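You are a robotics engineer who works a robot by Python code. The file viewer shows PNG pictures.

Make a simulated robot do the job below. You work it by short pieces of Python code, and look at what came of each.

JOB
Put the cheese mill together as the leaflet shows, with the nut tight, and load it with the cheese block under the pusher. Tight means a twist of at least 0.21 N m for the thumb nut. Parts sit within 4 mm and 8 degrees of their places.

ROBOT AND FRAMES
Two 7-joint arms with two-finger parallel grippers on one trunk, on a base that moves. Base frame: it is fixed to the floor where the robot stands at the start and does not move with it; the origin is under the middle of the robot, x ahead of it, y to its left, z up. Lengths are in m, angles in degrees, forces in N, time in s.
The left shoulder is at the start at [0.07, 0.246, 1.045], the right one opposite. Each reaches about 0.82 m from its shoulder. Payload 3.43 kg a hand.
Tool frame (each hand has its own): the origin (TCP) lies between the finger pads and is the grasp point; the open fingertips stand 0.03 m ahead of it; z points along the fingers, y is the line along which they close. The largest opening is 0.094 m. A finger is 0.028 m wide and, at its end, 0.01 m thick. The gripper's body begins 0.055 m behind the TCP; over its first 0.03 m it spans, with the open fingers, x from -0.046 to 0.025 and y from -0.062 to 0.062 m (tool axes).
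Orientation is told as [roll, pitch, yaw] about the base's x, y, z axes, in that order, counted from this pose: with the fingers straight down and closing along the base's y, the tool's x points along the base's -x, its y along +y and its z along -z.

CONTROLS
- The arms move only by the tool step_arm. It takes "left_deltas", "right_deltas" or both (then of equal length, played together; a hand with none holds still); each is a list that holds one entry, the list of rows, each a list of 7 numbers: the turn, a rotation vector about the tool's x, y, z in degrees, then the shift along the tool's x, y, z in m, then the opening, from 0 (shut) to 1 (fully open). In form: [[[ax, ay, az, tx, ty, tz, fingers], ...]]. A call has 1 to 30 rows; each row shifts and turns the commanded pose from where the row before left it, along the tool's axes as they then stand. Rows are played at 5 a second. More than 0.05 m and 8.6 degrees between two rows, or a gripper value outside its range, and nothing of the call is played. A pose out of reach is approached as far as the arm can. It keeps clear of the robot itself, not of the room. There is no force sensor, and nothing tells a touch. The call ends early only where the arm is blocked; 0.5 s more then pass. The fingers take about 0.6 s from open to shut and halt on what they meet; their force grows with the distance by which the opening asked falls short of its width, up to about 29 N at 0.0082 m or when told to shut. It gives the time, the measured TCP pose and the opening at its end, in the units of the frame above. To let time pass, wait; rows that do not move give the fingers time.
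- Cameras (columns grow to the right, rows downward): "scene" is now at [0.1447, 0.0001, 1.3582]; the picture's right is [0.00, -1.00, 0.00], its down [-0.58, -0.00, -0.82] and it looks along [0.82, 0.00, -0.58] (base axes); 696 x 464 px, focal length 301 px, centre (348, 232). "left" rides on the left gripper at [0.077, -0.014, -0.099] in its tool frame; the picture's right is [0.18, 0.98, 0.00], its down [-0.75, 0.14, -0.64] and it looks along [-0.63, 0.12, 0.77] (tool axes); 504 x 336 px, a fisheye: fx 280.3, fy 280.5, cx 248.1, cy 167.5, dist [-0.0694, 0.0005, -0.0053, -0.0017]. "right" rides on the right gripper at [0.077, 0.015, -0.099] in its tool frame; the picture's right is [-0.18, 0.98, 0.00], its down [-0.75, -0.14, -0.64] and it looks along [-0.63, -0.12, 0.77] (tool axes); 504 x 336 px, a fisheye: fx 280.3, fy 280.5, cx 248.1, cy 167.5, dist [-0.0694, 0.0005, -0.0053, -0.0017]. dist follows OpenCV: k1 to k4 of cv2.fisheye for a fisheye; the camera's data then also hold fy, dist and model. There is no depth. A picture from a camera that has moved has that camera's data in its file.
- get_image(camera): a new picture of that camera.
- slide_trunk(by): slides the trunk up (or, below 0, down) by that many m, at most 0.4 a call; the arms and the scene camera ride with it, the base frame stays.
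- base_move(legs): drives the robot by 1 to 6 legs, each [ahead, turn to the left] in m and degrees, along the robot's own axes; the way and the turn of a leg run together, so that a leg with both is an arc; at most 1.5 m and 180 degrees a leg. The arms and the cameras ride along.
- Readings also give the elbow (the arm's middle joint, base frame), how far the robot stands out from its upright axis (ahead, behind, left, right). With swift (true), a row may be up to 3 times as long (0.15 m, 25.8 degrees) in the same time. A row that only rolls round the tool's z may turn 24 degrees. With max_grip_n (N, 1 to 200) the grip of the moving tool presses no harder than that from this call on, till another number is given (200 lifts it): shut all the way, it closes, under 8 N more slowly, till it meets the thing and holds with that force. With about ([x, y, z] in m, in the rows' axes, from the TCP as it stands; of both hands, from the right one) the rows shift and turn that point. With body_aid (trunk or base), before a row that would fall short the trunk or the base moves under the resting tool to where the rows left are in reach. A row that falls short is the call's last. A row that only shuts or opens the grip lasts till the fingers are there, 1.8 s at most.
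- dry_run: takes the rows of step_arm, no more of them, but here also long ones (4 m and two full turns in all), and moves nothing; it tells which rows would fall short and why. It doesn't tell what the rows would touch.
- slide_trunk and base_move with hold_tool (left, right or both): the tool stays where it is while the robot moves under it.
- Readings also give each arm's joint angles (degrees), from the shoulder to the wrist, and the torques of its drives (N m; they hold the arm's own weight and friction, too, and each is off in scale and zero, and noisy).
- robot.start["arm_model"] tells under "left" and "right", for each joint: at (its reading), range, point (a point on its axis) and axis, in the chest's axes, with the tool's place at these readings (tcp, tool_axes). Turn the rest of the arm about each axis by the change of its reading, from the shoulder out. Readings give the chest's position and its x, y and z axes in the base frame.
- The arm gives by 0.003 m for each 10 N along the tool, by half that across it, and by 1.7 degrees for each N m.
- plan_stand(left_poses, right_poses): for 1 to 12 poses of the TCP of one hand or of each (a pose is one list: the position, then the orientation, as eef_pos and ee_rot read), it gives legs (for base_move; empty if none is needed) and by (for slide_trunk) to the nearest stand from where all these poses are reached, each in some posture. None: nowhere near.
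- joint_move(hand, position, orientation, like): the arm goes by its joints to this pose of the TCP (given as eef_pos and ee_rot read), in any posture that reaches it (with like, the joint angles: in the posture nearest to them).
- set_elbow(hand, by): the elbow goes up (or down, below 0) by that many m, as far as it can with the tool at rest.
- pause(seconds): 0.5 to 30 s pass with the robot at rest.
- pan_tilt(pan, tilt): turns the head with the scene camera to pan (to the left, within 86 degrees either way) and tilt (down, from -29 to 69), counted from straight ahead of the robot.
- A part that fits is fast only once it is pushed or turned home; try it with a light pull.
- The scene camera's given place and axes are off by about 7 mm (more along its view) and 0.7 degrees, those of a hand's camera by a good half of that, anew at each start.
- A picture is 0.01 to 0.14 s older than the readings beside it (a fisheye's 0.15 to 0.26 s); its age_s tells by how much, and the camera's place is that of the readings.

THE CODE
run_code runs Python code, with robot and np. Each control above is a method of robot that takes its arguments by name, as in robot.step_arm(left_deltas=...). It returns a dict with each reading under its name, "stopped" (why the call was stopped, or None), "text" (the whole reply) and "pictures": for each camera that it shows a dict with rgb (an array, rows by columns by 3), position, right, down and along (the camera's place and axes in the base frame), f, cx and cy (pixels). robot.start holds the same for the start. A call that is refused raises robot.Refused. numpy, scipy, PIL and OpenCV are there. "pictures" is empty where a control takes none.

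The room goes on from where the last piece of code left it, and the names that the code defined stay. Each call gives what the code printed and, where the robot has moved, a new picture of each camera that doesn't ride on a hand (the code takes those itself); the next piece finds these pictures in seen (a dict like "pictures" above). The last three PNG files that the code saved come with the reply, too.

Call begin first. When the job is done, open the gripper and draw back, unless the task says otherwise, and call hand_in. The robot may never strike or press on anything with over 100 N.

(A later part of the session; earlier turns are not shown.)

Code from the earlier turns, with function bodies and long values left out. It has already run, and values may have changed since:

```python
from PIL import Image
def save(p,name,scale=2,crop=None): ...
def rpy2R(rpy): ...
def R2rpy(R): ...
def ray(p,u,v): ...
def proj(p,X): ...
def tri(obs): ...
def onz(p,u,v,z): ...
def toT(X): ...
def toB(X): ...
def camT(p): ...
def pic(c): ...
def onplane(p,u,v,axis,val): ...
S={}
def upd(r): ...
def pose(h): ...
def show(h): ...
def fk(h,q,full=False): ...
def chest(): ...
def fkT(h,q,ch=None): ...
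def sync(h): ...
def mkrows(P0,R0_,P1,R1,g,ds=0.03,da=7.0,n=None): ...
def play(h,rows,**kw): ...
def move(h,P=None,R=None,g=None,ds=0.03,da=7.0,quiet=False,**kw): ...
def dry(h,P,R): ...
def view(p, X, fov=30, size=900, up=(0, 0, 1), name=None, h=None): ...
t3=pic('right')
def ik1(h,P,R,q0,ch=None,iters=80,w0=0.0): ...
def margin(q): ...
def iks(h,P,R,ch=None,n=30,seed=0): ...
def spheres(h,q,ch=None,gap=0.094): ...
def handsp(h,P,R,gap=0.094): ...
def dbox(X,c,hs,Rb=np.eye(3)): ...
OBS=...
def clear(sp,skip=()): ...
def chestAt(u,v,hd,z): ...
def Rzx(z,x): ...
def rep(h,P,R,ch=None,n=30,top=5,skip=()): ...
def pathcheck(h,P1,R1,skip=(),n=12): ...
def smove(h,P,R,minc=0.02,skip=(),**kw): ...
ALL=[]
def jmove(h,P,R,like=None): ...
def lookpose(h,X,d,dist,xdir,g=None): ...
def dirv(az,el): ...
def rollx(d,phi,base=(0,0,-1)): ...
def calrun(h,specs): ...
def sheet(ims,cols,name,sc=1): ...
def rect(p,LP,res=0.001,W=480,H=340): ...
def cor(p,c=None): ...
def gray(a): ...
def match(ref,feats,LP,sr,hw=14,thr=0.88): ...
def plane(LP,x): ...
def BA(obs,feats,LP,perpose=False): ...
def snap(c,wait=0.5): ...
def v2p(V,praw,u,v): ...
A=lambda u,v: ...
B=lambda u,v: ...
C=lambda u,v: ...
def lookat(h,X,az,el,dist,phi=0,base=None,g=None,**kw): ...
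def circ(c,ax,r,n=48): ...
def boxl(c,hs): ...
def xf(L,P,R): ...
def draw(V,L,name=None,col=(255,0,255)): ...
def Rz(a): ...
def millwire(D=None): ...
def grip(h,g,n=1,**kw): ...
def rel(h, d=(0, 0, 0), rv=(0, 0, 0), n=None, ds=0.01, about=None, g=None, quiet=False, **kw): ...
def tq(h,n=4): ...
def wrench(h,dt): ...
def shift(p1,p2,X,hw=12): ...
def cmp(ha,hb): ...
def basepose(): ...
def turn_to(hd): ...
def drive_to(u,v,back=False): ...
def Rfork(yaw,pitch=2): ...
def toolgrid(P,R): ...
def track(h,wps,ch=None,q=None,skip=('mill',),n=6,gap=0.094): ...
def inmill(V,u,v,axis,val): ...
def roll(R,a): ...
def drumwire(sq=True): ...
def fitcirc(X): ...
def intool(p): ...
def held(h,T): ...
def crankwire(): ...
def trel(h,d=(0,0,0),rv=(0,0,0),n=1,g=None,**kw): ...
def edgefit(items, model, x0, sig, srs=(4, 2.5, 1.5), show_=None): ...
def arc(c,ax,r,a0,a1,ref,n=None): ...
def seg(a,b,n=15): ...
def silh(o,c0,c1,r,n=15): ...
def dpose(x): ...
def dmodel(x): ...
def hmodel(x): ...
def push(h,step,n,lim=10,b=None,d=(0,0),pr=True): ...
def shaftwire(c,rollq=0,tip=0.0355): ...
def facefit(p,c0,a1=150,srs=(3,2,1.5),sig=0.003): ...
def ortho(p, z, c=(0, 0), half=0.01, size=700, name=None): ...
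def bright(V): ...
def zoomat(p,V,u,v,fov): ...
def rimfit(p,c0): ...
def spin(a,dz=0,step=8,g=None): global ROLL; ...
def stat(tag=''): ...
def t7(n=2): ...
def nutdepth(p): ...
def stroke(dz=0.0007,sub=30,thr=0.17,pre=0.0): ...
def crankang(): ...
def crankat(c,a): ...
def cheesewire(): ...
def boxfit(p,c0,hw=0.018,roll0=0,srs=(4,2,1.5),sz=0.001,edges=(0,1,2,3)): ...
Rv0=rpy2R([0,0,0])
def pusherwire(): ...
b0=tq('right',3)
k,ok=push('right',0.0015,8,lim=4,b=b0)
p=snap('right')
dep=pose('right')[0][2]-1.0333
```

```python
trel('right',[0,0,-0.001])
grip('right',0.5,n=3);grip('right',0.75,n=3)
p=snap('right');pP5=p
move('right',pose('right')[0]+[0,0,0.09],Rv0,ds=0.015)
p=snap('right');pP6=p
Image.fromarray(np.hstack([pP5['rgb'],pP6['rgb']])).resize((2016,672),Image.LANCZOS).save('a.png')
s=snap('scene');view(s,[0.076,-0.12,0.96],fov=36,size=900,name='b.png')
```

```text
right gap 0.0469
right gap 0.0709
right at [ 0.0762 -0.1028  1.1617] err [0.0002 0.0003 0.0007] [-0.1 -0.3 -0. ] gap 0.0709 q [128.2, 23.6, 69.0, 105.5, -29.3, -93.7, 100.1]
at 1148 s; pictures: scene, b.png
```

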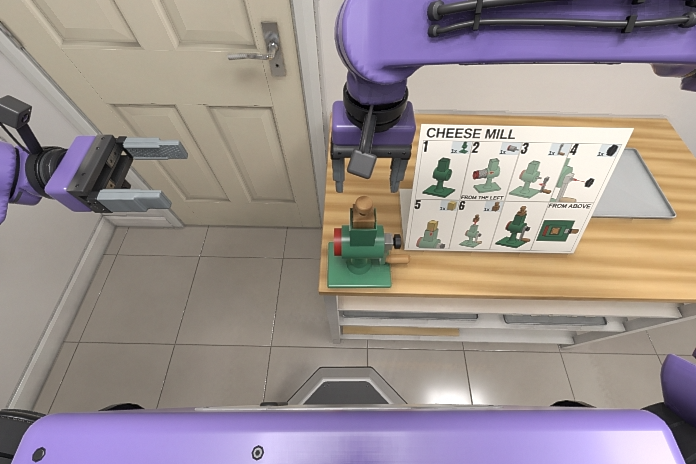

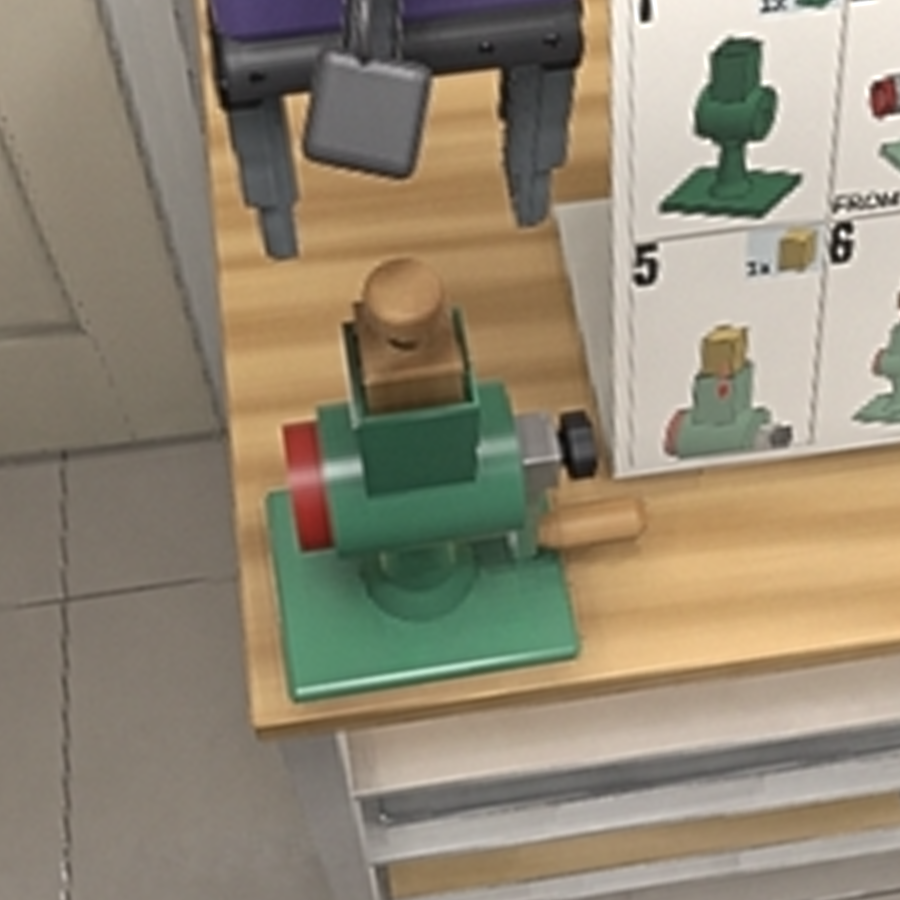

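```python
OBS['mill']=(np.array([0.0765,-0.103,0.96]),np.array([0.04,0.056,0.142]),np.eye(3))
Rl=Rzx([np.cos(np.radians(35)),0,-np.sin(np.radians(35))],[0,0,1])
print(Rl)
smove('right',[0.02,-0.30,1.17],Rv0,ds=0.03)
Rl2=Rzx([np.cos(np.radians(10)),0,-np.sin(np.radians(10))],[0,0,1])
print(dry('right',[0.03,-0.53,0.93],Rl2) if 'dry' in globals() else None)
print([ (p['id'],p['cam']) for p in ALL[:30]])
```

```text
[[ 0.5736  0.      0.8192]
 [ 0.     -1.      0.    ]
 [ 0.8192  0.     -0.5736]]
path {'leaf': 0.18, 'table': 0.313, 'wall': 0.499, 'shelf': 0.229, 'mill': 0.03, 'door': 0.527, 'strut': 0.209, 'crank': 0.174} margin 14 [ 141.   66.   59.  130.  -28. -111.   95.]
right at [ 0.0193 -0.3006  1.1686] err [-0.0007 -0.0006 -0.0014] [0.2 0.1 0.1] gap 0.0709 q [142.0, 66.0, 58.6, 130.5, -28.2, -110.6, 94.9]
every row is in reach
{'stopped': None, 'text': 'every row is in reach', 'every row is in reach': '', 'pictures': {}}
[(0, 'right'), (1, 'right'), (2, 'left'), (3, 'right'), (4, 'right'), (5, 'right'), (6, 'right'), (7, 'right'), (8, 'right'), (9, 'right'), (10, 'right'), (11, 'right'), (12, 'left'), (13, 'left'), (14, 'left'), (15, 'left'), (16, 'left'), (17, 'left'), (18, 'left'), (19, 'left'), (20, 'left'), (21, 'left'), (22, 'left'), (23, 'scene'), (24, 'scene'), (25, 'scene'), (26, 'scene'), (27, 'scene'), (28, 'right'), (29, 'right')]
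at 1150 s; pictures: scene
```

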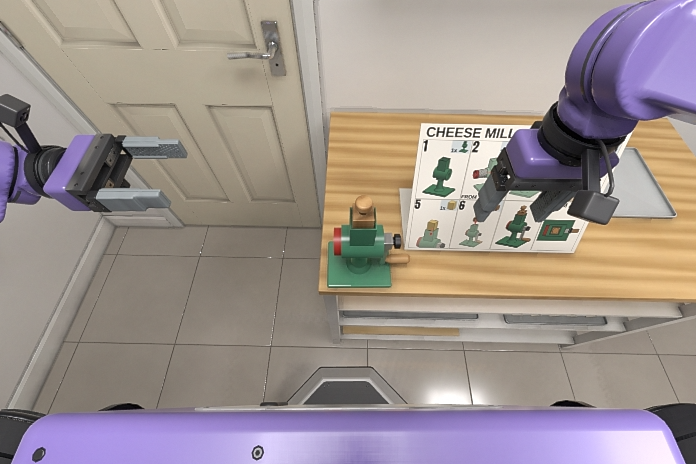

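```python
ims=[np.array(Image.fromarray(ALL[i]['rgb']).resize((504,336))) for i in range(12)]
Image.fromarray(np.vstack([np.hstack(ims[i*4:i*4+4]) for i in range(3)])).save('a.png')
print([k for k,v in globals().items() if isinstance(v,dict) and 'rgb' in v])
```

```text
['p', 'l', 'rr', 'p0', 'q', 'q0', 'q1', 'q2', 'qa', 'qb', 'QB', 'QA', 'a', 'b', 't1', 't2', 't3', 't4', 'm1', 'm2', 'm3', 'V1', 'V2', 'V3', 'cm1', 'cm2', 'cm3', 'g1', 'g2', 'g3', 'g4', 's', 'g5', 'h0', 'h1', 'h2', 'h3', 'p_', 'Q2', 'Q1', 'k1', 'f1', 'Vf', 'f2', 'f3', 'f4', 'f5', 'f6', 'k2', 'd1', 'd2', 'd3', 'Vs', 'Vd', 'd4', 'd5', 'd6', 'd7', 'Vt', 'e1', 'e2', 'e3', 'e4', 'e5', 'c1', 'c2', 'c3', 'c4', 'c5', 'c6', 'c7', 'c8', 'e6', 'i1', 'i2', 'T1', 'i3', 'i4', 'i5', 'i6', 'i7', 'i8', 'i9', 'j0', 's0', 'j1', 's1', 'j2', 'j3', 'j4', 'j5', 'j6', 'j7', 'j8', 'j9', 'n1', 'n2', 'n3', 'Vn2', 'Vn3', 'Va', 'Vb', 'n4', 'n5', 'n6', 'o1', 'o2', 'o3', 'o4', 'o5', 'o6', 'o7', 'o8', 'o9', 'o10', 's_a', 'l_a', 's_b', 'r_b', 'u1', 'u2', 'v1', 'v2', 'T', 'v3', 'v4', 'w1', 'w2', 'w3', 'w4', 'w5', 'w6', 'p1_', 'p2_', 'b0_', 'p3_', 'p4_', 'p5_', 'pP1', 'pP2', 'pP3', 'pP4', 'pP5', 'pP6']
at 1150 s; pictures: none, as the robot has not moved
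```

View /tmp/a.png

```text
The path /tmp/a.png does not exist. Please provide a valid path.
```

```python
import os;print(os.getcwd())
smove('right',[0.02,-0.53,1.02],Rl,ds=0.03)
smove('right',[0.03,-0.53,0.93],Rl2,ds=0.03)
p=snap('right');pL=p
Image.fromarray(p['rgb']).resize((1512,1008),Image.LANCZOS).save('leafclose.png')
```

```text
/workdir/runs/start0
ik fails at 1.0
Traceback (most recent call last):
  File "code123", line 2, in <module>
    smove('right',[0.02,-0.53,1.02],Rl,ds=0.03)
    ~~~~~^^^^^^^^^^^^^^^^^^^^^^^^^^^^^^^^^^^^^^
  File "code13", line 17, in smove
    if c is None or c<minc: raise Exception('path not clear')
                            ^^^^^^^^^^^^^^^^^^^^^^^^^^^^^^^^^
Exception: path not clear
at 1150 s; pictures: none, as the robot has not moved
```

```python
names=['p0','q','q0','q1','q2','qa','qb','l','rr','t1','t2','t3']
ims=[np.array(Image.fromarray(np.array(globals()[n]['rgb']).astype(np.uint8)).resize((450,300))) for n in names]
Image.fromarray(np.vstack([np.hstack(ims[i*4:i*4+4]) for i in range(3)])).save('a.png')
print(sorted(os.listdir('.'))[:100])
```

```text
['.link', '.mark', '.new', '.shown', 'a.png', 'b.png', 'c.png', 'l.png', 'now.json', 'pics', 'printed.txt', 'r.png', 'r0.png', 'r1.png', 'r2.png', 's.png', 's0.png', 's1.png', 's2.png']
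at 1150 s; pictures: a.png
```

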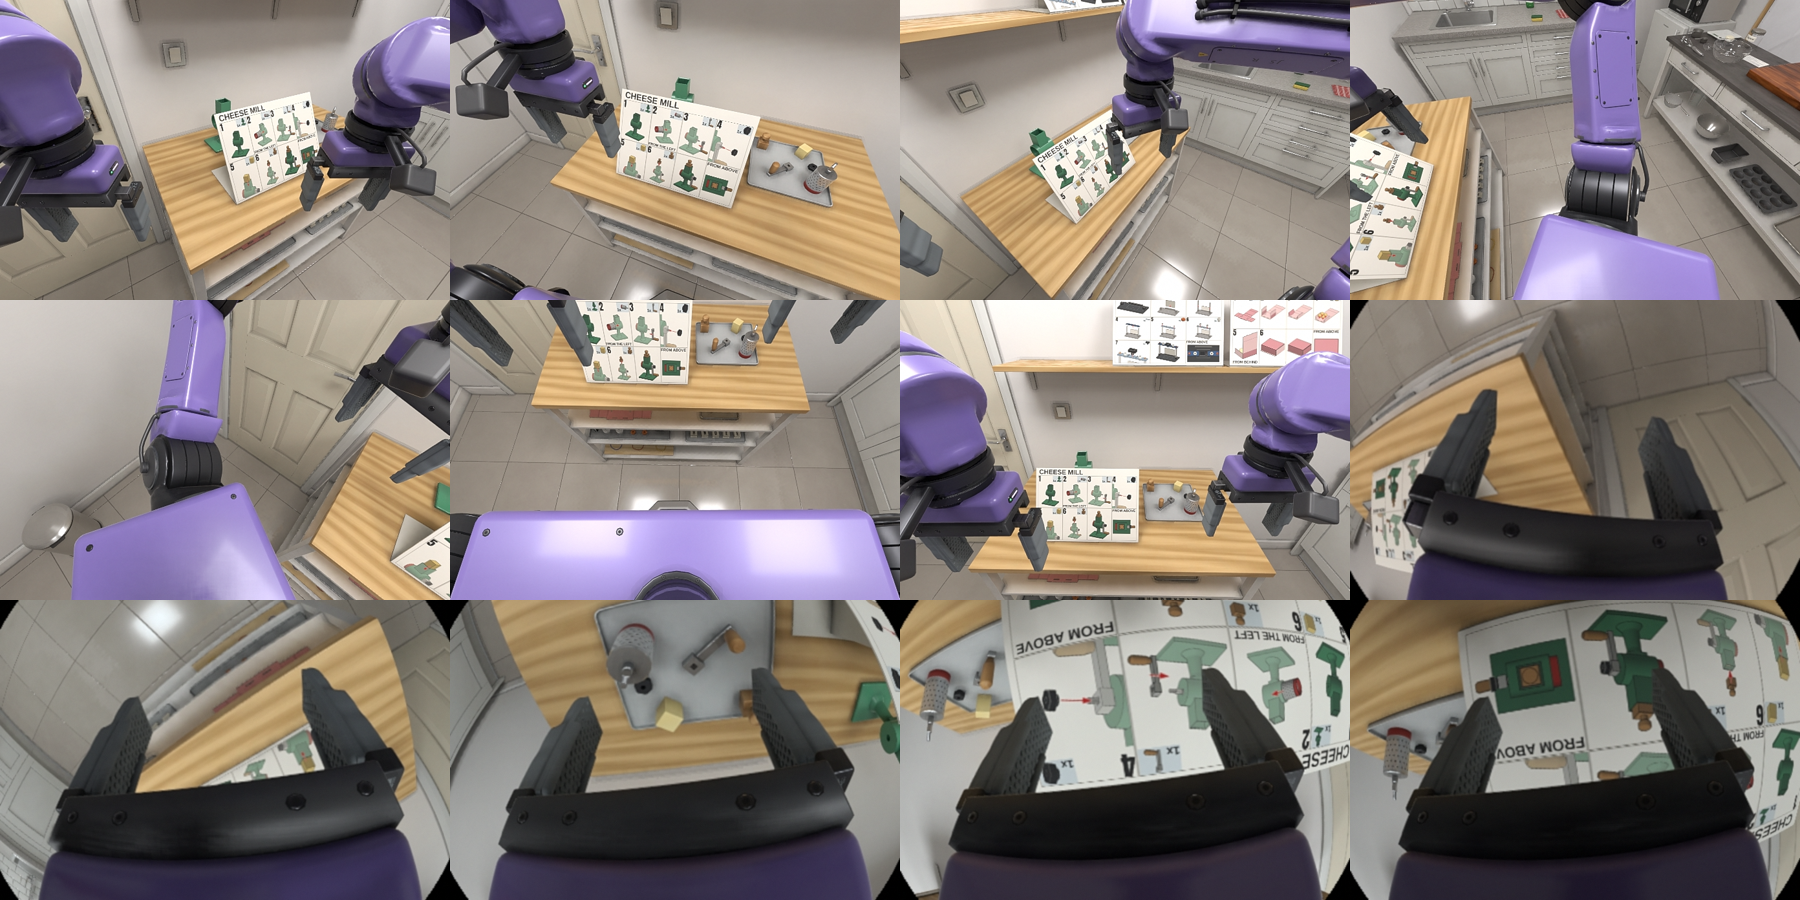

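```python
im=Image.fromarray(np.array(t3['rgb']).astype(np.uint8)).crop((100,0,504,200)).rotate(180).resize((1616,800),Image.LANCZOS)
im=Image.fromarray(np.clip((np.array(im)/255.)**0.7*300,0,255).astype(np.uint8));im.save('a.png')
Image.fromarray(np.hstack([pP5['rgb'],pP6['rgb']])).resize((1512,504),Image.LANCZOS).save('b.png')
```

```text
at 1150 s; pictures: a.png, b.png
```

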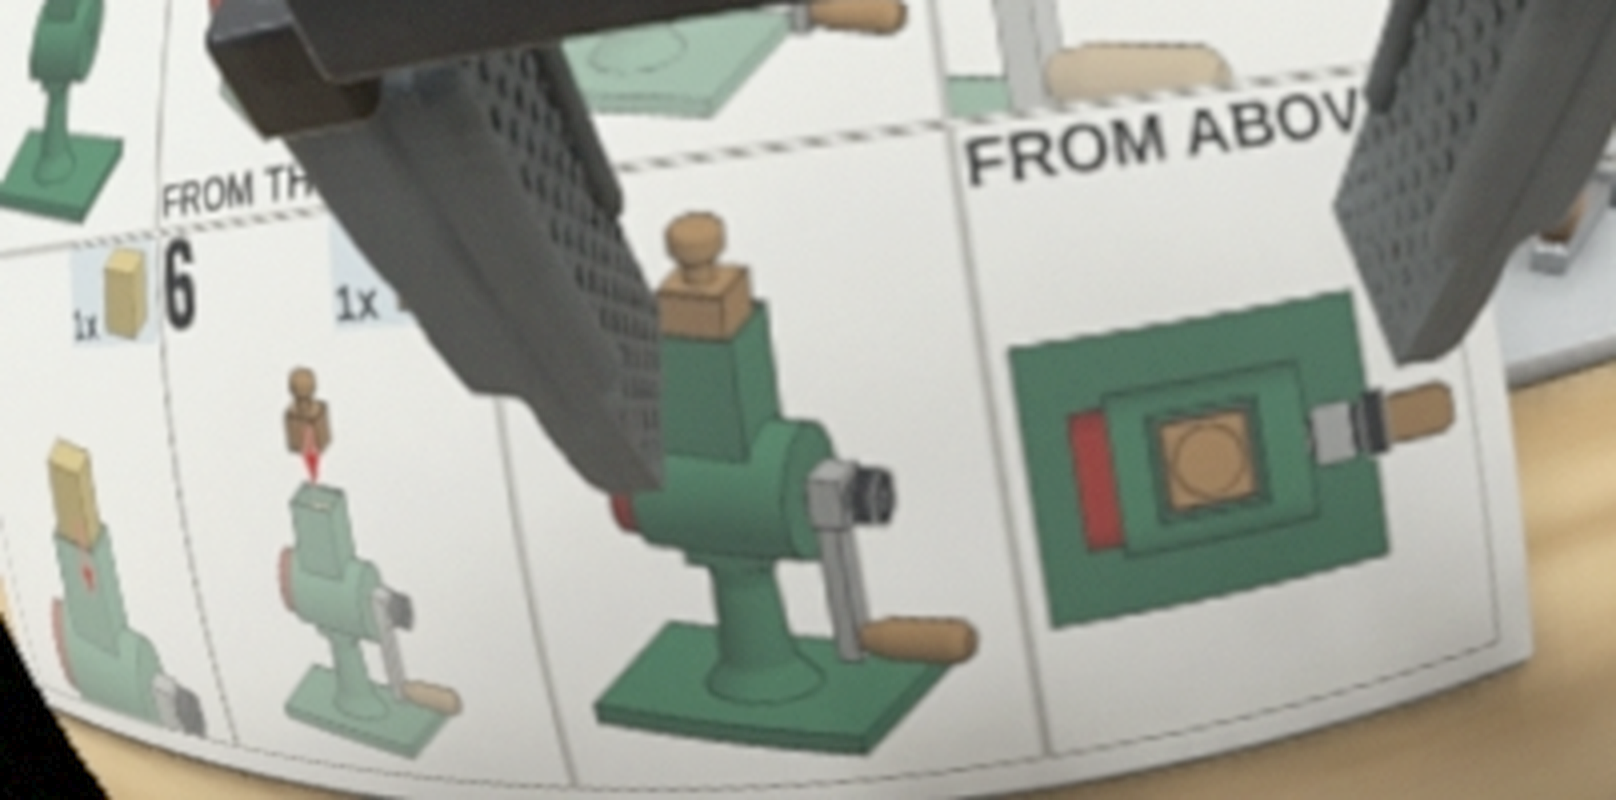

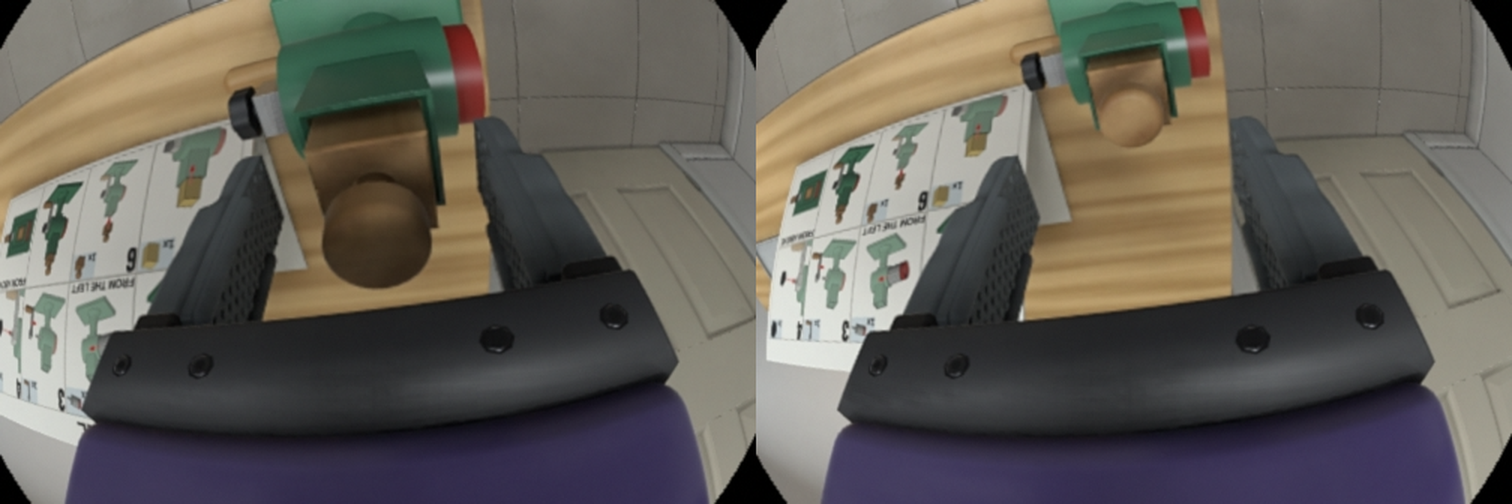

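```python
import linecache
ks=[k for k in linecache.cache if k.startswith('code')]
ks.sort(key=lambda k:int(k[4:]))
idx=[k for k in ks if 'Rfork' in ''.join(linecache.cache[k][2])]
print(idx)
i0=int(idx[0][4:])
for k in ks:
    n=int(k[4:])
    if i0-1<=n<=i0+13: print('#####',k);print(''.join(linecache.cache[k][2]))
```

```text
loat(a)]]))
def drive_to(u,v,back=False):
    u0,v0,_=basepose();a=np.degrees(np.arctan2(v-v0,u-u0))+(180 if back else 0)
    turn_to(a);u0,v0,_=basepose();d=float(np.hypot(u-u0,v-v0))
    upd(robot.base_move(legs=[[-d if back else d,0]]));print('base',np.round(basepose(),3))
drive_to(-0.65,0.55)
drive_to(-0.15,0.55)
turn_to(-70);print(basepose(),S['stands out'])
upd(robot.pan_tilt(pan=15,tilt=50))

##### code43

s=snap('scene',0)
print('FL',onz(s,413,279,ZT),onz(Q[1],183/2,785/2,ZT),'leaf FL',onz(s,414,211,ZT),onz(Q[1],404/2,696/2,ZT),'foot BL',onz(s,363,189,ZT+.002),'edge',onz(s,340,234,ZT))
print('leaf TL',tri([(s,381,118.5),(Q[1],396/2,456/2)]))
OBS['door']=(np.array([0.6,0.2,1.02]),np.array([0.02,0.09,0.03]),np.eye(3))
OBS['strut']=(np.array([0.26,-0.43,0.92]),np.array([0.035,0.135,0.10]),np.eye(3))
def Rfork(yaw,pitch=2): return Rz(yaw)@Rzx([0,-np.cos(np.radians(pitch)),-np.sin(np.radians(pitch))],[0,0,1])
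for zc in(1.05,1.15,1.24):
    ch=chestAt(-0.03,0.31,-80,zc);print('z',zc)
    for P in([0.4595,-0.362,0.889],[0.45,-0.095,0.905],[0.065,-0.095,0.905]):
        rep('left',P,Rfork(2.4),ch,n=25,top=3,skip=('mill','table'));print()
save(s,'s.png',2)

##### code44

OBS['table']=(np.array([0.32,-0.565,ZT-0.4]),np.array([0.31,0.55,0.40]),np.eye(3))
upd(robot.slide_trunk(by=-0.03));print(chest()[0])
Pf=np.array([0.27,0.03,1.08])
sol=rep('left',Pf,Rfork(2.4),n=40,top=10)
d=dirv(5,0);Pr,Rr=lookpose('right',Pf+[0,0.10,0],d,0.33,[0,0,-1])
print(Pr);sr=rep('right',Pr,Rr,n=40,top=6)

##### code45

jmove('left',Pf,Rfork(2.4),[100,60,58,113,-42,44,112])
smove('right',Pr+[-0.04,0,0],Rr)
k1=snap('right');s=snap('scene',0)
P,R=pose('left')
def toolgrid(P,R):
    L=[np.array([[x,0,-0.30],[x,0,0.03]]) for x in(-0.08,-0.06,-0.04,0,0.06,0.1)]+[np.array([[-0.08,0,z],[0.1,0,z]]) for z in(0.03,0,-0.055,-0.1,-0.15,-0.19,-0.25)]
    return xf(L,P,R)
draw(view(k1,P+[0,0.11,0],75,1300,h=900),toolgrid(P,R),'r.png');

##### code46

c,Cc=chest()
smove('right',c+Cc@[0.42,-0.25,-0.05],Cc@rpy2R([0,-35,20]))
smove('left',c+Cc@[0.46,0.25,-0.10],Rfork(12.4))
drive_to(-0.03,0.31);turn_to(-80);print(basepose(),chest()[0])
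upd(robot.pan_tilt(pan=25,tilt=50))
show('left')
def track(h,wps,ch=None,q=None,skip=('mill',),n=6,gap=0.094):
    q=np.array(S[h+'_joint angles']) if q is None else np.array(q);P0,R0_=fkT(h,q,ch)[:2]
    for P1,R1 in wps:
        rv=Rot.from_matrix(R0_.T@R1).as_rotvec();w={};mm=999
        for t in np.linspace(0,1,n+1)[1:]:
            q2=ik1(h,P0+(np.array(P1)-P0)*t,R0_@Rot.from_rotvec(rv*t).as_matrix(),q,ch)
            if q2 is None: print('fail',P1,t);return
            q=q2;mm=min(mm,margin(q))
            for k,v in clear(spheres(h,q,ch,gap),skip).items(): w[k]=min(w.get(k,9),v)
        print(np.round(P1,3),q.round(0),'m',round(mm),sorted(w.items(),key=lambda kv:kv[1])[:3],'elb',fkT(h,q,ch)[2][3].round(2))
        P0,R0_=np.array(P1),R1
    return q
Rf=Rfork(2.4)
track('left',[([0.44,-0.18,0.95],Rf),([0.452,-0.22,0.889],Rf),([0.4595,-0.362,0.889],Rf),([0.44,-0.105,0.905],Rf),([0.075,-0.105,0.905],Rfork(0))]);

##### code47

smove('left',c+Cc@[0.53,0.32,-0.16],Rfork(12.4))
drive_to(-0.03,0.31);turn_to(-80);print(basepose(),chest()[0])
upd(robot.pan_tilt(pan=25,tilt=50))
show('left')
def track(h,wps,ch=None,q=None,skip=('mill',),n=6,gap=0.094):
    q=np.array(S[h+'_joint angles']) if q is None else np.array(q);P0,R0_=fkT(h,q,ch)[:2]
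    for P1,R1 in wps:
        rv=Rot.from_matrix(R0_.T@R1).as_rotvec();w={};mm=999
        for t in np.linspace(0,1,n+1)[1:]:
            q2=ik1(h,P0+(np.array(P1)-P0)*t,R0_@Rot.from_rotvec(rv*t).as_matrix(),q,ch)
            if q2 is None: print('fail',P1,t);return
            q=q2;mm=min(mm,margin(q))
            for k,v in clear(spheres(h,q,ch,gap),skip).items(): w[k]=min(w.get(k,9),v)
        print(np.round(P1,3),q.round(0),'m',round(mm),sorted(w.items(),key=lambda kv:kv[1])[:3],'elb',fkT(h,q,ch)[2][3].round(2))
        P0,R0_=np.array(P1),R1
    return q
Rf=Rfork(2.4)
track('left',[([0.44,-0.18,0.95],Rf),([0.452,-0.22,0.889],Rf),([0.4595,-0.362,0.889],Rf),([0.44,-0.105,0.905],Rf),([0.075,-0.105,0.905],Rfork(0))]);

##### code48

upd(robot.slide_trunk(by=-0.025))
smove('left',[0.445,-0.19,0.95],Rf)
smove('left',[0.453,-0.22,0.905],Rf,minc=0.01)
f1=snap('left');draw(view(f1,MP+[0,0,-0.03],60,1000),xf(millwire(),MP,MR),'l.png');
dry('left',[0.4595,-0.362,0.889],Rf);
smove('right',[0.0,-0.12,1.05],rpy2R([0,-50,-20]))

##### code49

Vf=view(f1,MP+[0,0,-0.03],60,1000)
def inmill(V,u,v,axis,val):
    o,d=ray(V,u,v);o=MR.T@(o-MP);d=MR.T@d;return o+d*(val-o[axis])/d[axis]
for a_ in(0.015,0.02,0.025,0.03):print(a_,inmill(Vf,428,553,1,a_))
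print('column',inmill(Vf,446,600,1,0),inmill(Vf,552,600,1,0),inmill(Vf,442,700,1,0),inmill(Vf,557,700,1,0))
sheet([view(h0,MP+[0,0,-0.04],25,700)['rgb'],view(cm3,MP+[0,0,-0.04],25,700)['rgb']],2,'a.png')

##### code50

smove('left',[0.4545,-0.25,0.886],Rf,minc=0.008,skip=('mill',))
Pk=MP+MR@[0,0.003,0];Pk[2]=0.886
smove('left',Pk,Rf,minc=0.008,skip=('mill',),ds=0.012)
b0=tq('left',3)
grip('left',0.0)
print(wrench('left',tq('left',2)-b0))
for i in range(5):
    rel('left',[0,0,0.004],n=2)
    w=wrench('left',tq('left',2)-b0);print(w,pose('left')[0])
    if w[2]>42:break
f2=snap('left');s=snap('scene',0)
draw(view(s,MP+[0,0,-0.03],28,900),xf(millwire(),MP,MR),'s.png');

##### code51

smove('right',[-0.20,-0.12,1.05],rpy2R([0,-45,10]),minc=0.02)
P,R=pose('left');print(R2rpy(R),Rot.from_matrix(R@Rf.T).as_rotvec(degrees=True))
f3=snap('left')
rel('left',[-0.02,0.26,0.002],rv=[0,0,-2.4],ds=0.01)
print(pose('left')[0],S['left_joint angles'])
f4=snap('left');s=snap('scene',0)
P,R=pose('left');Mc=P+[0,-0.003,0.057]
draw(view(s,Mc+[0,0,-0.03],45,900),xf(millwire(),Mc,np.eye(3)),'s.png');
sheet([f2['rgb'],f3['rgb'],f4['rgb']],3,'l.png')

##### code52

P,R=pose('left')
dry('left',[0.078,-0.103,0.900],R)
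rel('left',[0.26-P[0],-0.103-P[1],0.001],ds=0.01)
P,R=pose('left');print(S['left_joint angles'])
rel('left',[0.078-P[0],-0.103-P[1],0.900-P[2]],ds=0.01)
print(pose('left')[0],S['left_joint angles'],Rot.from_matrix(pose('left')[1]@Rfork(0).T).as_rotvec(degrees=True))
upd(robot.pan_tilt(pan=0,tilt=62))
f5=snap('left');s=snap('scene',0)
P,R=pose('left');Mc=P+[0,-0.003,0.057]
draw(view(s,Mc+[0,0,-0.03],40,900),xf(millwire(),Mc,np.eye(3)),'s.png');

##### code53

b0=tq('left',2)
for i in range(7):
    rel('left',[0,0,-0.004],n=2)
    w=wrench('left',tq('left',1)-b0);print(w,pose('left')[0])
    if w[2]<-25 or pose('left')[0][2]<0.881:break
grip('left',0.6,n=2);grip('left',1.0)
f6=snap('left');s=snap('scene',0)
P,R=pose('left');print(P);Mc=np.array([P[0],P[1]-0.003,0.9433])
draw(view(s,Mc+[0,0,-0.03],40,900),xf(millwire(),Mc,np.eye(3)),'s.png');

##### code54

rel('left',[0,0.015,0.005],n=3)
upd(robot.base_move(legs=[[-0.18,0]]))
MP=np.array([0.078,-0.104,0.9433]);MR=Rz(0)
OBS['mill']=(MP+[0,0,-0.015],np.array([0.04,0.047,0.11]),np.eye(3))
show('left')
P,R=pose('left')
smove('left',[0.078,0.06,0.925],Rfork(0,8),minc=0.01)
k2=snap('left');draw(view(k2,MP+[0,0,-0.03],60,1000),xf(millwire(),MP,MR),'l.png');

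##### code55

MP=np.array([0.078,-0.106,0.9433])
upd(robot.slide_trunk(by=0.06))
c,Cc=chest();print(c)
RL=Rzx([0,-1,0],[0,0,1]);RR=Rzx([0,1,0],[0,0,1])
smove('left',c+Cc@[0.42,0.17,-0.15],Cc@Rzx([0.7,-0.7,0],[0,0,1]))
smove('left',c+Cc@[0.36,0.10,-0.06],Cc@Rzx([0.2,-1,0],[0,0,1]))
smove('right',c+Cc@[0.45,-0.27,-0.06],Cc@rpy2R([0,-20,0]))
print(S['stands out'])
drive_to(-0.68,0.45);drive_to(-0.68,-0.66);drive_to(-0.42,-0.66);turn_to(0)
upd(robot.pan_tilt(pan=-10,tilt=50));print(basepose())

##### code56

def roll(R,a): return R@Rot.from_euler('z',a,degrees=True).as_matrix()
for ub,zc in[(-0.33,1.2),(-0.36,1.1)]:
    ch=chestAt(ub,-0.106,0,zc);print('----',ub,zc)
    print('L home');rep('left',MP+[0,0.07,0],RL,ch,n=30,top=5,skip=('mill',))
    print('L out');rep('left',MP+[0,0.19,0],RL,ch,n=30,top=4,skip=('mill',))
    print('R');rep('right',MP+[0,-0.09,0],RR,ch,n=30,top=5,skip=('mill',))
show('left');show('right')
at 1150 s; pictures: none, as the robot has not moved
```

```python
upd(robot.base_move(legs=[[-0.33,0]]));print(basepose())
c,Cc=chest()
smove('right',c+Cc@np.array([0.42,-0.25,-0.05]),Cc@rpy2R([0,-25,10]))
print(S['stands out']);show('left');show('right')
drive_to(-0.65,0.55)
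drive_to(-0.15,0.55)
turn_to(-70);print(basepose(),S['stands out'])
upd(robot.pan_tilt(pan=10,tilt=50));print(chest()[0]);show('left');show('right')
```

```text
(np.float64(-0.6779442581753833), np.float64(-0.07321804973522074), 0.30000000000001137)
path {'leaf': 0.456, 'table': 0.418, 'wall': 0.851, 'shelf': 0.596, 'mill': 0.305, 'door': 0.912, 'strut': 0.471, 'crank': 0.37} margin 9 [139.  78.  64. 135. -55. -98.  76.]
right at [-0.2545 -0.3251  1.1888] err [-0.0031 -0.0014  0.0001] [ 0.1  0.1 -0. ] gap 0.0709 q [140.6, 77.8, 62.9, 134.6, -54.8, -98.1, 76.1]
[0.455, 0.272, 0.6, 0.594]
left P [-0.2757  0.1866  1.1848] rpy [-52.5  89.8  37.8] gap 0.0746 q [152.3, 100.5, 23.9, 114.0, 13.9, -83.7, 114.1] elb [-0.6028  0.4583  1.1921]
right P [-0.2545 -0.3251  1.1888] rpy [  0.2 -24.8  10.2] gap 0.0709 q [140.6, 77.8, 62.9, 134.6, -54.8, -98.1, 76.1] elb [-0.5334 -0.5976  1.2972]
base [-0.65   0.549 87.5  ]
base [-0.149  0.553 -0.1  ]
(np.float64(-0.15047184230472813), np.float64(0.5495825367253049), -69.6) [0.455, 0.272, 0.601, 0.593]
[-0.151   0.5492  1.2385]
left P [0.2315 0.2646 1.1844] rpy [-20.5  90.    0. ] gap 0.0746 q [152.1, 100.5, 24.1, 114.1, 13.9, -83.5, 114.0] elb [0.3775 0.6649 1.1895]
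right P [-0.2413  0.0679  1.1911] rpy [  0.2 -24.8 -59.8] gap 0.0709 q [140.8, 77.7, 62.8, 134.3, -54.7, -98.1, 75.9] elb [-0.598   0.2386  1.2973]
at 1173 s; pictures: scene
```

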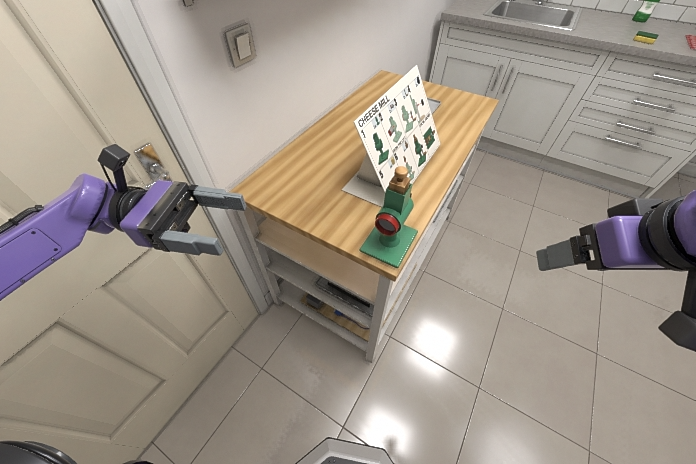

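```python
MP=np.array([0.0765,-0.1030,0.9433])
for Pf in([0.22,0.10,1.15],[0.25,0.08,1.15]):
    rep('left',Pf,Rfork(2.4),n=40,top=5);print()
```

```text
[ 67.  74.  98. 132. -31.  47.  85.] m 12 ('mill', 0.131) elb [0.39 0.57 1.2 ]
[ 49.  73. 116. 132. -28.  45.  79.] m 12 ('mill', 0.131) elb [0.39 0.57 1.18]
[ 70.  74.  94. 132. -31.  47.  86.] m 12 ('mill', 0.131) elb [0.39 0.57 1.2 ]
[ 80.  74.  85. 132. -33.  48.  89.] m 12 ('mill', 0.131) elb [0.39 0.57 1.22]
[ 96.  73.  68. 132. -35.  50.  95.] m 12 ('mill', 0.131) elb [0.39 0.56 1.24]

[ 54.  72. 114. 126. -26.  39.  82.] m 18 ('mill', 0.13) elb [0.39 0.57 1.18]
[ 53.  72. 115. 126. -25.  39.  82.] m 18 ('mill', 0.13) elb [0.39 0.57 1.18]
[ 64.  73. 103. 126. -28.  40.  87.] m 18 ('mill', 0.13) elb [0.39 0.57 1.2 ]
[ 73.  74.  93. 126. -30.  41.  90.] m 18 ('mill', 0.13) elb [0.39 0.56 1.21]
[ 73.  74.  93. 126. -30.  41.  90.] m 18 ('mill', 0.13) elb [0.39 0.56 1.21]
at 1173 s; pictures: none, as the robot has not moved
```

```python
jmove('left',[0.25,0.08,1.15],Rfork(2.4),[95,70,68,126,-35,43,100])
grip('left',1.0)
upd(robot.slide_trunk(by=-0.06));print(chest()[0]);show('left')
q_now=np.array(S['left_joint angles'])
for (ub,vb,hd) in[(-0.03,0.31,-80),(-0.04,0.36,-80),(-0.06,0.42,-80)]:
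    ch=chestAt(ub,vb,hd,1.178);print('---',ub,vb,hd)
    track('left',[([0.2,-0.03,1.05],Rfork(0)),([0.10,0.03,0.95],Rfork(0)),([0.0765,0.0,0.888],Rfork(0)),([0.0765,-0.095,0.886],Rfork(0)),([0.10,-0.055,0.905],Rfork(0)),([0.43,-0.055,0.905],Rfork(0)),([0.4595,-0.357,0.886],Rfork(2.4))],ch=ch,q=q_now)
```

```text
left at [0.2502 0.0799 1.1496] err [ 0.0002 -0.0001 -0.0004] [ 0.  -0.1 -0.1] q [101.2, 72.2, 63.7, 125.8, -34.2, 43.3, 100.5]
left gap 0.094
[-0.1505  0.5499  1.1816]
left P [0.2505 0.0798 1.0899] rpy [-1.4 88.  90.9] gap 0.094 q [96.8, 72.4, 67.6, 125.5, -34.7, 43.2, 99.8] elb [0.3948 0.5549 1.1821]
--- -0.03 0.31 -80
fail [0.2, -0.03, 1.05] 0.5
--- -0.04 0.36 -80
fail [0.2, -0.03, 1.05] 0.6666666666666666
--- -0.06 0.42 -80
[ 0.2  -0.03  1.05] [ 89.  70.  63. 142. -50.  77.  86.] m 2 [('leaf', 0.071), ('wall', 0.086), ('door', 0.092)] elb [0.48 0.32 1.16]
[0.1  0.03 0.95] [ 69.  44.  59. 135. -80. 112.  72.] m 2 [('door', 0.086), ('wall', 0.095), ('table', 0.118)] elb [0.41 0.23 1.08]
[0.076 0.    0.888] [ 64.  34.  59. 119. -79. 111.  79.] m 12 [('table', 0.054), ('door', 0.112), ('crank', 0.121)] elb [0.37 0.2  1.05]
[ 0.076 -0.095  0.886] [ 69.  29.  63. 105. -64.  95.  91.] m 27 [('table', 0.022), ('crank', 0.039), ('leaf', 0.081)] elb [0.35 0.17 1.07]
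[ 0.1   -0.055  0.905] [ 70.  37.  60. 116. -68.  99.  87.] m 28 [('table', 0.025), ('crank', 0.043), ('leaf', 0.087)] elb [0.38 0.2  1.08]
[ 0.43  -0.055  0.905] [ 86.  78.  47. 102. -89.  54. 146.] m 25 [('table', 0.049), ('door', 0.058), ('crank', 0.061)] elb [0.48 0.36 1.15]
fail [0.4595, -0.357, 0.886] 0.6666666666666666
at 1179 s; pictures: scene
```

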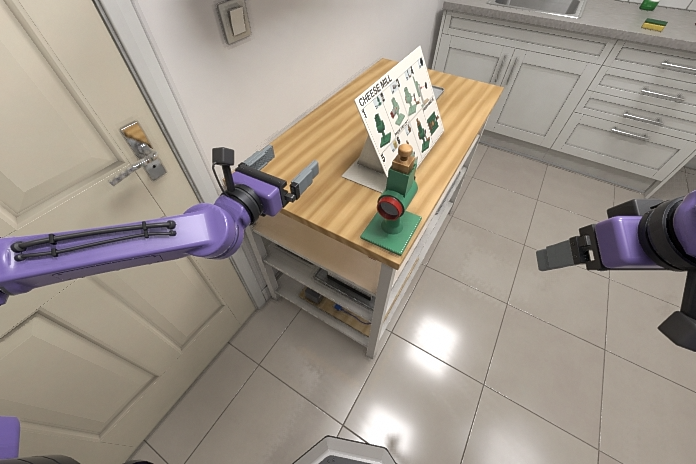

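```python
q0_=np.array([64,34,59,119,-79,111,79.])
qs=track('left',[([0.14,0.06,1.0],Rfork(0)),([0.0765,0.05,0.92],Rfork(0)),([0.0765,0.0,0.888],Rfork(0)),([0.0765,-0.095,0.886],Rfork(0))])
for (ub,vb,hd) in[(-0.03,0.31,-80),(-0.035,0.335,-80),(-0.07,0.33,-70),(-0.05,0.33,-75)]:
  for zc in (1.178,1.13):
    ch=chestAt(ub,vb,hd,zc);print('---',ub,vb,hd,zc)
    q1=ik1('left',np.array([0.0765,-0.095,0.886]),Rfork(0),q0_,ch);print(q1)
    if q1 is None: continue
    track('left',[([0.0765,-0.01,0.886],Rfork(0)),([0.0765,-0.095,0.886],Rfork(0)),([0.11,-0.055,0.905],Rfork(0)),([0.27,-0.055,0.905],Rfork(0)),([0.42,-0.055,0.905],Rfork(0)),([0.4595,-0.357,0.886],Rfork(2.4))],ch=ch,q=q1,skip=('mill','crank'))
```

```text
[0.14 0.06 1.  ] [ 83.  51.  66. 120. -51.  66.  99.] m 19 [('wall', 0.171), ('table', 0.174), ('crank', 0.179)] elb [0.37 0.45 1.15]
[0.076 0.05  0.92 ] [ 72.  35.  65. 108. -60.  76.  98.] m 26 [('table', 0.095), ('crank', 0.17), ('wall', 0.203)] elb [0.32 0.4  1.09]
[0.076 0.    0.888] [ 70.  27.  65.  92. -59.  70. 106.] m 39 [('table', 0.054), ('crank', 0.121), ('leaf', 0.176)] elb [0.29 0.37 1.08]
[ 0.076 -0.095  0.886] [ 70.  13.  68.  66. -55.  55. 118.] m 36 [('table', 0.022), ('crank', 0.039), ('leaf', 0.081)] elb [0.23 0.33 1.07]
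--- -0.03 0.31 -80 1.178
[ 60.3903  29.2802  60.0432 118.2651 -82.0334 116.0866  72.7988]
[ 0.076 -0.01   0.886] [  50.   32.   58.  126. -102.  128.   60.] m 18 [('table', 0.022), ('leaf', 0.095), ('door', 0.126)] elb [0.39 0.12 1.  ]
[ 0.076 -0.095  0.886] [ 61.  29.  59. 118. -82. 117.  73.] m 19 [('table', 0.022), ('leaf', 0.081), ('door', 0.127)] elb [0.38 0.08 1.04]
[ 0.11  -0.055  0.905] [ 61.  38.  56. 129. -89. 120.  69.] m 15 [('table', 0.025), ('leaf', 0.087), ('door', 0.099)] elb [0.42 0.11 1.05]
[ 0.27  -0.055  0.905] [ 81.  69.  36. 132. -89.  91. 102.] m 11 [('door', 0.047), ('table', 0.049), ('wall', 0.06)] elb [0.51 0.22 1.14]
[ 0.42  -0.055  0.905] [  94.   97.   33.  121. -101.   56.  138.] m 13 [('door', 0.044), ('table', 0.049), ('wall', 0.051)] elb [0.51 0.35 1.15]
[ 0.46  -0.357  0.886] [ 82.  36.  41.  56. -71.  52. 166.] m 6 [('table', 0.014), ('door', 0.038), ('wall', 0.05)] elb [0.42 0.07 1.12]
--- -0.03 0.31 -80 1.13
[ 64.1677  31.8843  63.0367 126.1792 -79.1856 117.3678  66.9247]
[ 0.076 -0.01   0.886] [  53.   34.   60.  135. -101.  130.   52.] m 9 [('table', 0.022), ('leaf', 0.095), ('door', 0.118)] elb [0.4  0.12 0.97]
[ 0.076 -0.095  0.886] [ 65.  31.  62. 126. -79. 118.  67.] m 11 [('table', 0.022), ('leaf', 0.081), ('door', 0.118)] elb [0.39 0.08 1.01]
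[ 0.11  -0.055  0.905] [ 66.  41.  59. 137. -86. 121.  64.] m 7 [('table', 0.025), ('leaf', 0.087), ('door', 0.088)] elb [0.43 0.11 1.02]
[ 0.27  -0.055  0.905] [ 86.  80.  38. 141. -83.  81.  99.] m 2 [('door', 0.019), ('table', 0.049), ('wall', 0.051)] elb [0.51 0.27 1.1 ]
[ 0.42  -0.055  0.905] [ 90. 107.  45. 128. -96.  43. 139.] m 4 [('door', 0.022), ('table', 0.049), ('wall', 0.051)] elb [0.49 0.4  1.11]
[ 0.46  -0.357  0.886] [ 87.  44.  48.  65. -70.  45. 159.] m 13 [('table', 0.014), ('door', 0.024), ('wall', 0.05)] elb [0.45 0.1  1.1 ]
--- -0.035 0.335 -80 1.178
[ 62.7544  29.1763  60.6379 115.6337 -77.0928 111.5313  77.0542]
[ 0.076 -0.01   0.886] [ 54.  32.  58. 125. -95. 124.  64.] m 19 [('table', 0.022), ('leaf', 0.095), ('door', 0.129)] elb [0.39 0.14 1.01]
[ 0.076 -0.095  0.886] [ 63.  29.  60. 116. -77. 112.  77.] m 21 [('table', 0.022), ('leaf', 0.081), ('door', 0.13)] elb [0.38 0.1  1.05]
[ 0.11  -0.055  0.905] [ 64.  38.  57. 126. -84. 115.  74.] m 18 [('table', 0.025), ('leaf', 0.087), ('door', 0.103)] elb [0.41 0.13 1.06]
[ 0.27  -0.055  0.905] [ 81.  68.  40. 130. -85.  87. 104.] m 14 [('table', 0.049), ('door', 0.053), ('wall', 0.067)] elb [0.5  0.24 1.14]
[ 0.42  -0.055  0.905] [ 92.  92.  36. 118. -97.  57. 138.] m 15 [('door', 0.044), ('table', 0.049), ('wall', 0.056)] elb [0.51 0.35 1.15]
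fail [0.4595, -0.357, 0.886] 1.0
--- -0.035 0.335 -80 1.13
[ 66.7165  31.9793  63.5934 123.4116 -73.8265 112.5275  71.5095]
[ 0.076 -0.01   0.886] [ 58.  34.  60. 133. -94. 126.  57.] m 11 [('table', 0.022), ('leaf', 0.095), ('door', 0.119)] elb [0.4  0.13 0.98]
[ 0.076 -0.095  0.886] [ 68.  32.  63. 123. -74. 113.  72.] m 12 [('table', 0.022), ('leaf', 0.081), ('door', 0.12)] elb [0.39 0.1  1.02]
[ 0.11  -0.055  0.905] [ 69.  41.  59. 134. -80. 116.  69.] m 10 [('table', 0.025), ('leaf', 0.087), ('door', 0.091)] elb [0.42 0.13 1.03]
[ 0.27  -0.055  0.905] [ 85.  77.  43. 138. -79.  78. 101.] m 5 [('door', 0.024), ('table', 0.049), ('wall', 0.057)] elb [0.51 0.28 1.1 ]
[ 0.42  -0.055  0.905] [ 91. 102.  47. 125. -92.  44. 138.] m 7 [('door', 0.026), ('table', 0.049), ('wall', 0.055)] elb [0.5  0.4  1.11]
[ 0.46  -0.357  0.886] [ 84.  39.  51.  55. -73.  41. 166.] m 6 [('table', 0.014), ('door', 0.029), ('wall', 0.056)] elb [0.42 0.11 1.09]
--- -0.07 0.33 -70 1.178
[ 66.3591  25.5454  58.8627 112.6657 -71.3665  99.237   85.2399]
[ 0.076 -0.01   0.886] [ 61.  31.  54. 124. -87. 111.  75.] m 20 [('table', 0.022), ('leaf', 0.095), ('door', 0.134)] elb [0.38 0.19 1.03]
[ 0.076 -0.095  0.886] [ 67.  25.  59. 113. -71. 100.  85.] m 22 [('table', 0.022), ('leaf', 0.081), ('door', 0.137)] elb [0.36 0.15 1.06]
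[ 0.11  -0.055  0.905] [ 69.  35.  55. 124. -76. 101.  84.] m 20 [('table', 0.025), ('leaf', 0.087), ('door', 0.116)] elb [0.4  0.18 1.07]
[ 0.27  -0.055  0.905] [ 84.  60.  42. 123. -80.  76. 112.] m 19 [('table', 0.049), ('door', 0.08), ('wall', 0.099)] elb [0.47 0.28 1.14]
[ 0.42  -0.055  0.905] [ 95.  74.  36. 108. -94.  57. 145.] m 22 [('table', 0.049), ('door', 0.067), ('wall', 0.089)] elb [0.48 0.35 1.16]
fail [0.4595, -0.357, 0.886] 0.8333333333333333
--- -0.07 0.33 -70 1.13
[ 70.5068  28.4612  61.9717 120.3271 -67.088   99.6225  80.1258]
[ 0.076 -0.01   0.886] [ 65.  33.  57. 132. -83. 112.  69.] m 12 [('table', 0.022), ('leaf', 0.095), ('door', 0.123)] elb [0.39 0.19 1.01]
[ 0.076 -0.095  0.886] [ 71.  28.  62. 120. -67. 100.  80.] m 14 [('table', 0.022), ('leaf', 0.081), ('door', 0.125)] elb [0.38 0.15 1.03]
[ 0.11  -0.055  0.905] [ 73.  38.  58. 131. -71. 101.  79.] m 13 [('table', 0.025), ('leaf', 0.087), ('door', 0.102)] elb [0.41 0.19 1.05]
[ 0.27  -0.055  0.905] [ 88.  68.  46. 131. -73.  68. 109.] m 11 [('table', 0.049), ('door', 0.056), ('wall', 0.091)] elb [0.47 0.32 1.1 ]
[ 0.42  -0.055  0.905] [ 96.  84.  45. 115. -91.  43. 145.] m 15 [('table', 0.049), ('door', 0.064), ('wall', 0.089)] elb [0.47 0.4  1.11]
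fail [0.4595, -0.357, 0.886] 0.8333333333333333
--- -0.05 0.33 -75 1.178
[ 64.2099  27.173   59.7732 114.4351 -74.5091 105.9546  80.5254]
[ 0.076 -0.01   0.886] [ 57.  31.  56. 124. -91. 118.  69.] m 20 [('table', 0.022), ('leaf', 0.095), ('door', 0.13)] elb [0.39 0.16 1.02]
[ 0.076 -0.095  0.886] [ 65.  27.  59. 114. -74. 106.  81.] m 21 [('table', 0.022), ('leaf', 0.081), ('door', 0.131)] elb [0.37 0.12 1.05]
[ 0.11  -0.055  0.905] [ 66.  36.  56. 125. -80. 109.  78.] m 19 [('table', 0.025), ('leaf', 0.087), ('door', 0.106)] elb [0.41 0.15 1.06]
[ 0.27  -0.055  0.905] [ 83.  64.  41. 127. -82.  82. 107.] m 16 [('table', 0.049), ('door', 0.063), ('wall', 0.079)] elb [0.49 0.26 1.14]
[ 0.42  -0.055  0.905] [ 95.  84.  35. 114. -95.  57. 141.] m 18 [('table', 0.049), ('door', 0.053), ('wall', 0.069)] elb [0.5  0.35 1.16]
fail [0.4595, -0.357, 0.886] 1.0
--- -0.05 0.33 -75 1.13
[ 68.2376  29.9848  62.8214 122.1615 -70.7718 106.7085  75.176 ]
[ 0.076 -0.01   0.886] [ 61.  34.  58. 133. -89. 120.  63.] m 11 [('table', 0.022), ('leaf', 0.095), ('door', 0.119)] elb [0.4  0.15 0.99]
[ 0.076 -0.095  0.886] [ 69.  30.  62. 122. -71. 107.  75.] m 13 [('table', 0.022), ('leaf', 0.081), ('door', 0.12)] elb [0.39 0.12 1.02]
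[ 0.11  -0.055  0.905] [ 70.  39.  59. 133. -76. 109.  73.] m 11 [('table', 0.025), ('leaf', 0.087), ('door', 0.094)] elb [0.42 0.16 1.04]
[ 0.27  -0.055  0.905] [ 86.  73.  44. 135. -76.  74. 104.] m 8 [('door', 0.036), ('table', 0.049), ('wall', 0.071)] elb [0.49 0.3  1.1 ]
[ 0.42  -0.055  0.905] [ 94.  94.  45. 121. -91.  43. 141.] m 11 [('door', 0.041), ('table', 0.049), ('wall', 0.069)] elb [0.49 0.4  1.11]
fail [0.4595, -0.357, 0.886] 1.0
at 1179 s; pictures: none, as the robot has not moved
```

```python
smove('left',[0.14,0.07,1.0],Rfork(0))
smove('left',[0.0765,0.04,0.905],Rfork(0))
kk=snap('left')
draw(view(kk,MP+[0,0,-0.03],70,900),xf(millwire(),MP,np.eye(3)),'a.png')
u0,v0,h0_=basepose();a=np.degrees(np.arctan2(0.31-v0,-0.03-u0));d=float(np.hypot(-0.03-u0,0.31-v0));print(a,d)
r=upd(robot.base_move(legs=[[0,float(a-h0_)],[d,0],[0,float(-80-a)]],hold_tool='left'));print(r['stopped'],basepose(),chest()[0]);show('left');show('right')
upd(robot.pan_tilt(pan=10,tilt=60))
```

```text
path {'leaf': 0.245, 'table': 0.177, 'wall': 0.17, 'shelf': 0.259, 'mill': 0.087, 'door': 0.22, 'strut': 0.336, 'crank': 0.189} margin 18 [ 83.  52.  65. 122. -52.  66.  98.]
left at [0.1382 0.0693 1.0009] err [-0.0018 -0.0007  0.0009] [-0.1 -0.1  0.2] gap 0.094 q [84.0, 51.7, 64.7, 121.9, -51.8, 67.4, 97.6]
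path {'leaf': 0.216, 'table': 0.078, 'wall': 0.198, 'shelf': 0.365, 'mill': 0.058, 'door': 0.212, 'strut': 0.319, 'crank': 0.16} margin 24 [ 72.  33.  64. 103. -61.  76. 101.]
left at [0.0769 0.041  0.9054] err [0.0004 0.001  0.0004] [0.2 0.2 0. ] gap 0.094 q [71.7, 33.2, 64.4, 104.1, -60.7, 75.1, 100.6]
-63.304890294073985 0.26816647197594884
None (np.float64(-0.03225776454139142), np.float64(0.309769876887331), -80.3) [-0.032   0.3118  1.1781]
left P [0.0769 0.0407 0.9049] rpy [-0.6 87.8 89. ] gap 0.094 q [37.6, 38.4, 61.7, 132.4, -112.6, 125.2, 53.0] elb [0.4041 0.1782 0.9786]
right P [-0.2086 -0.1446  1.1304] rpy [  0.2 -24.8 -70.7] gap 0.0709 q [140.9, 77.7, 62.6, 134.4, -54.7, -98.1, 76.2] elb [-0.5222  0.0886  1.2369]
at 1194 s; pictures: scene, a.png
```

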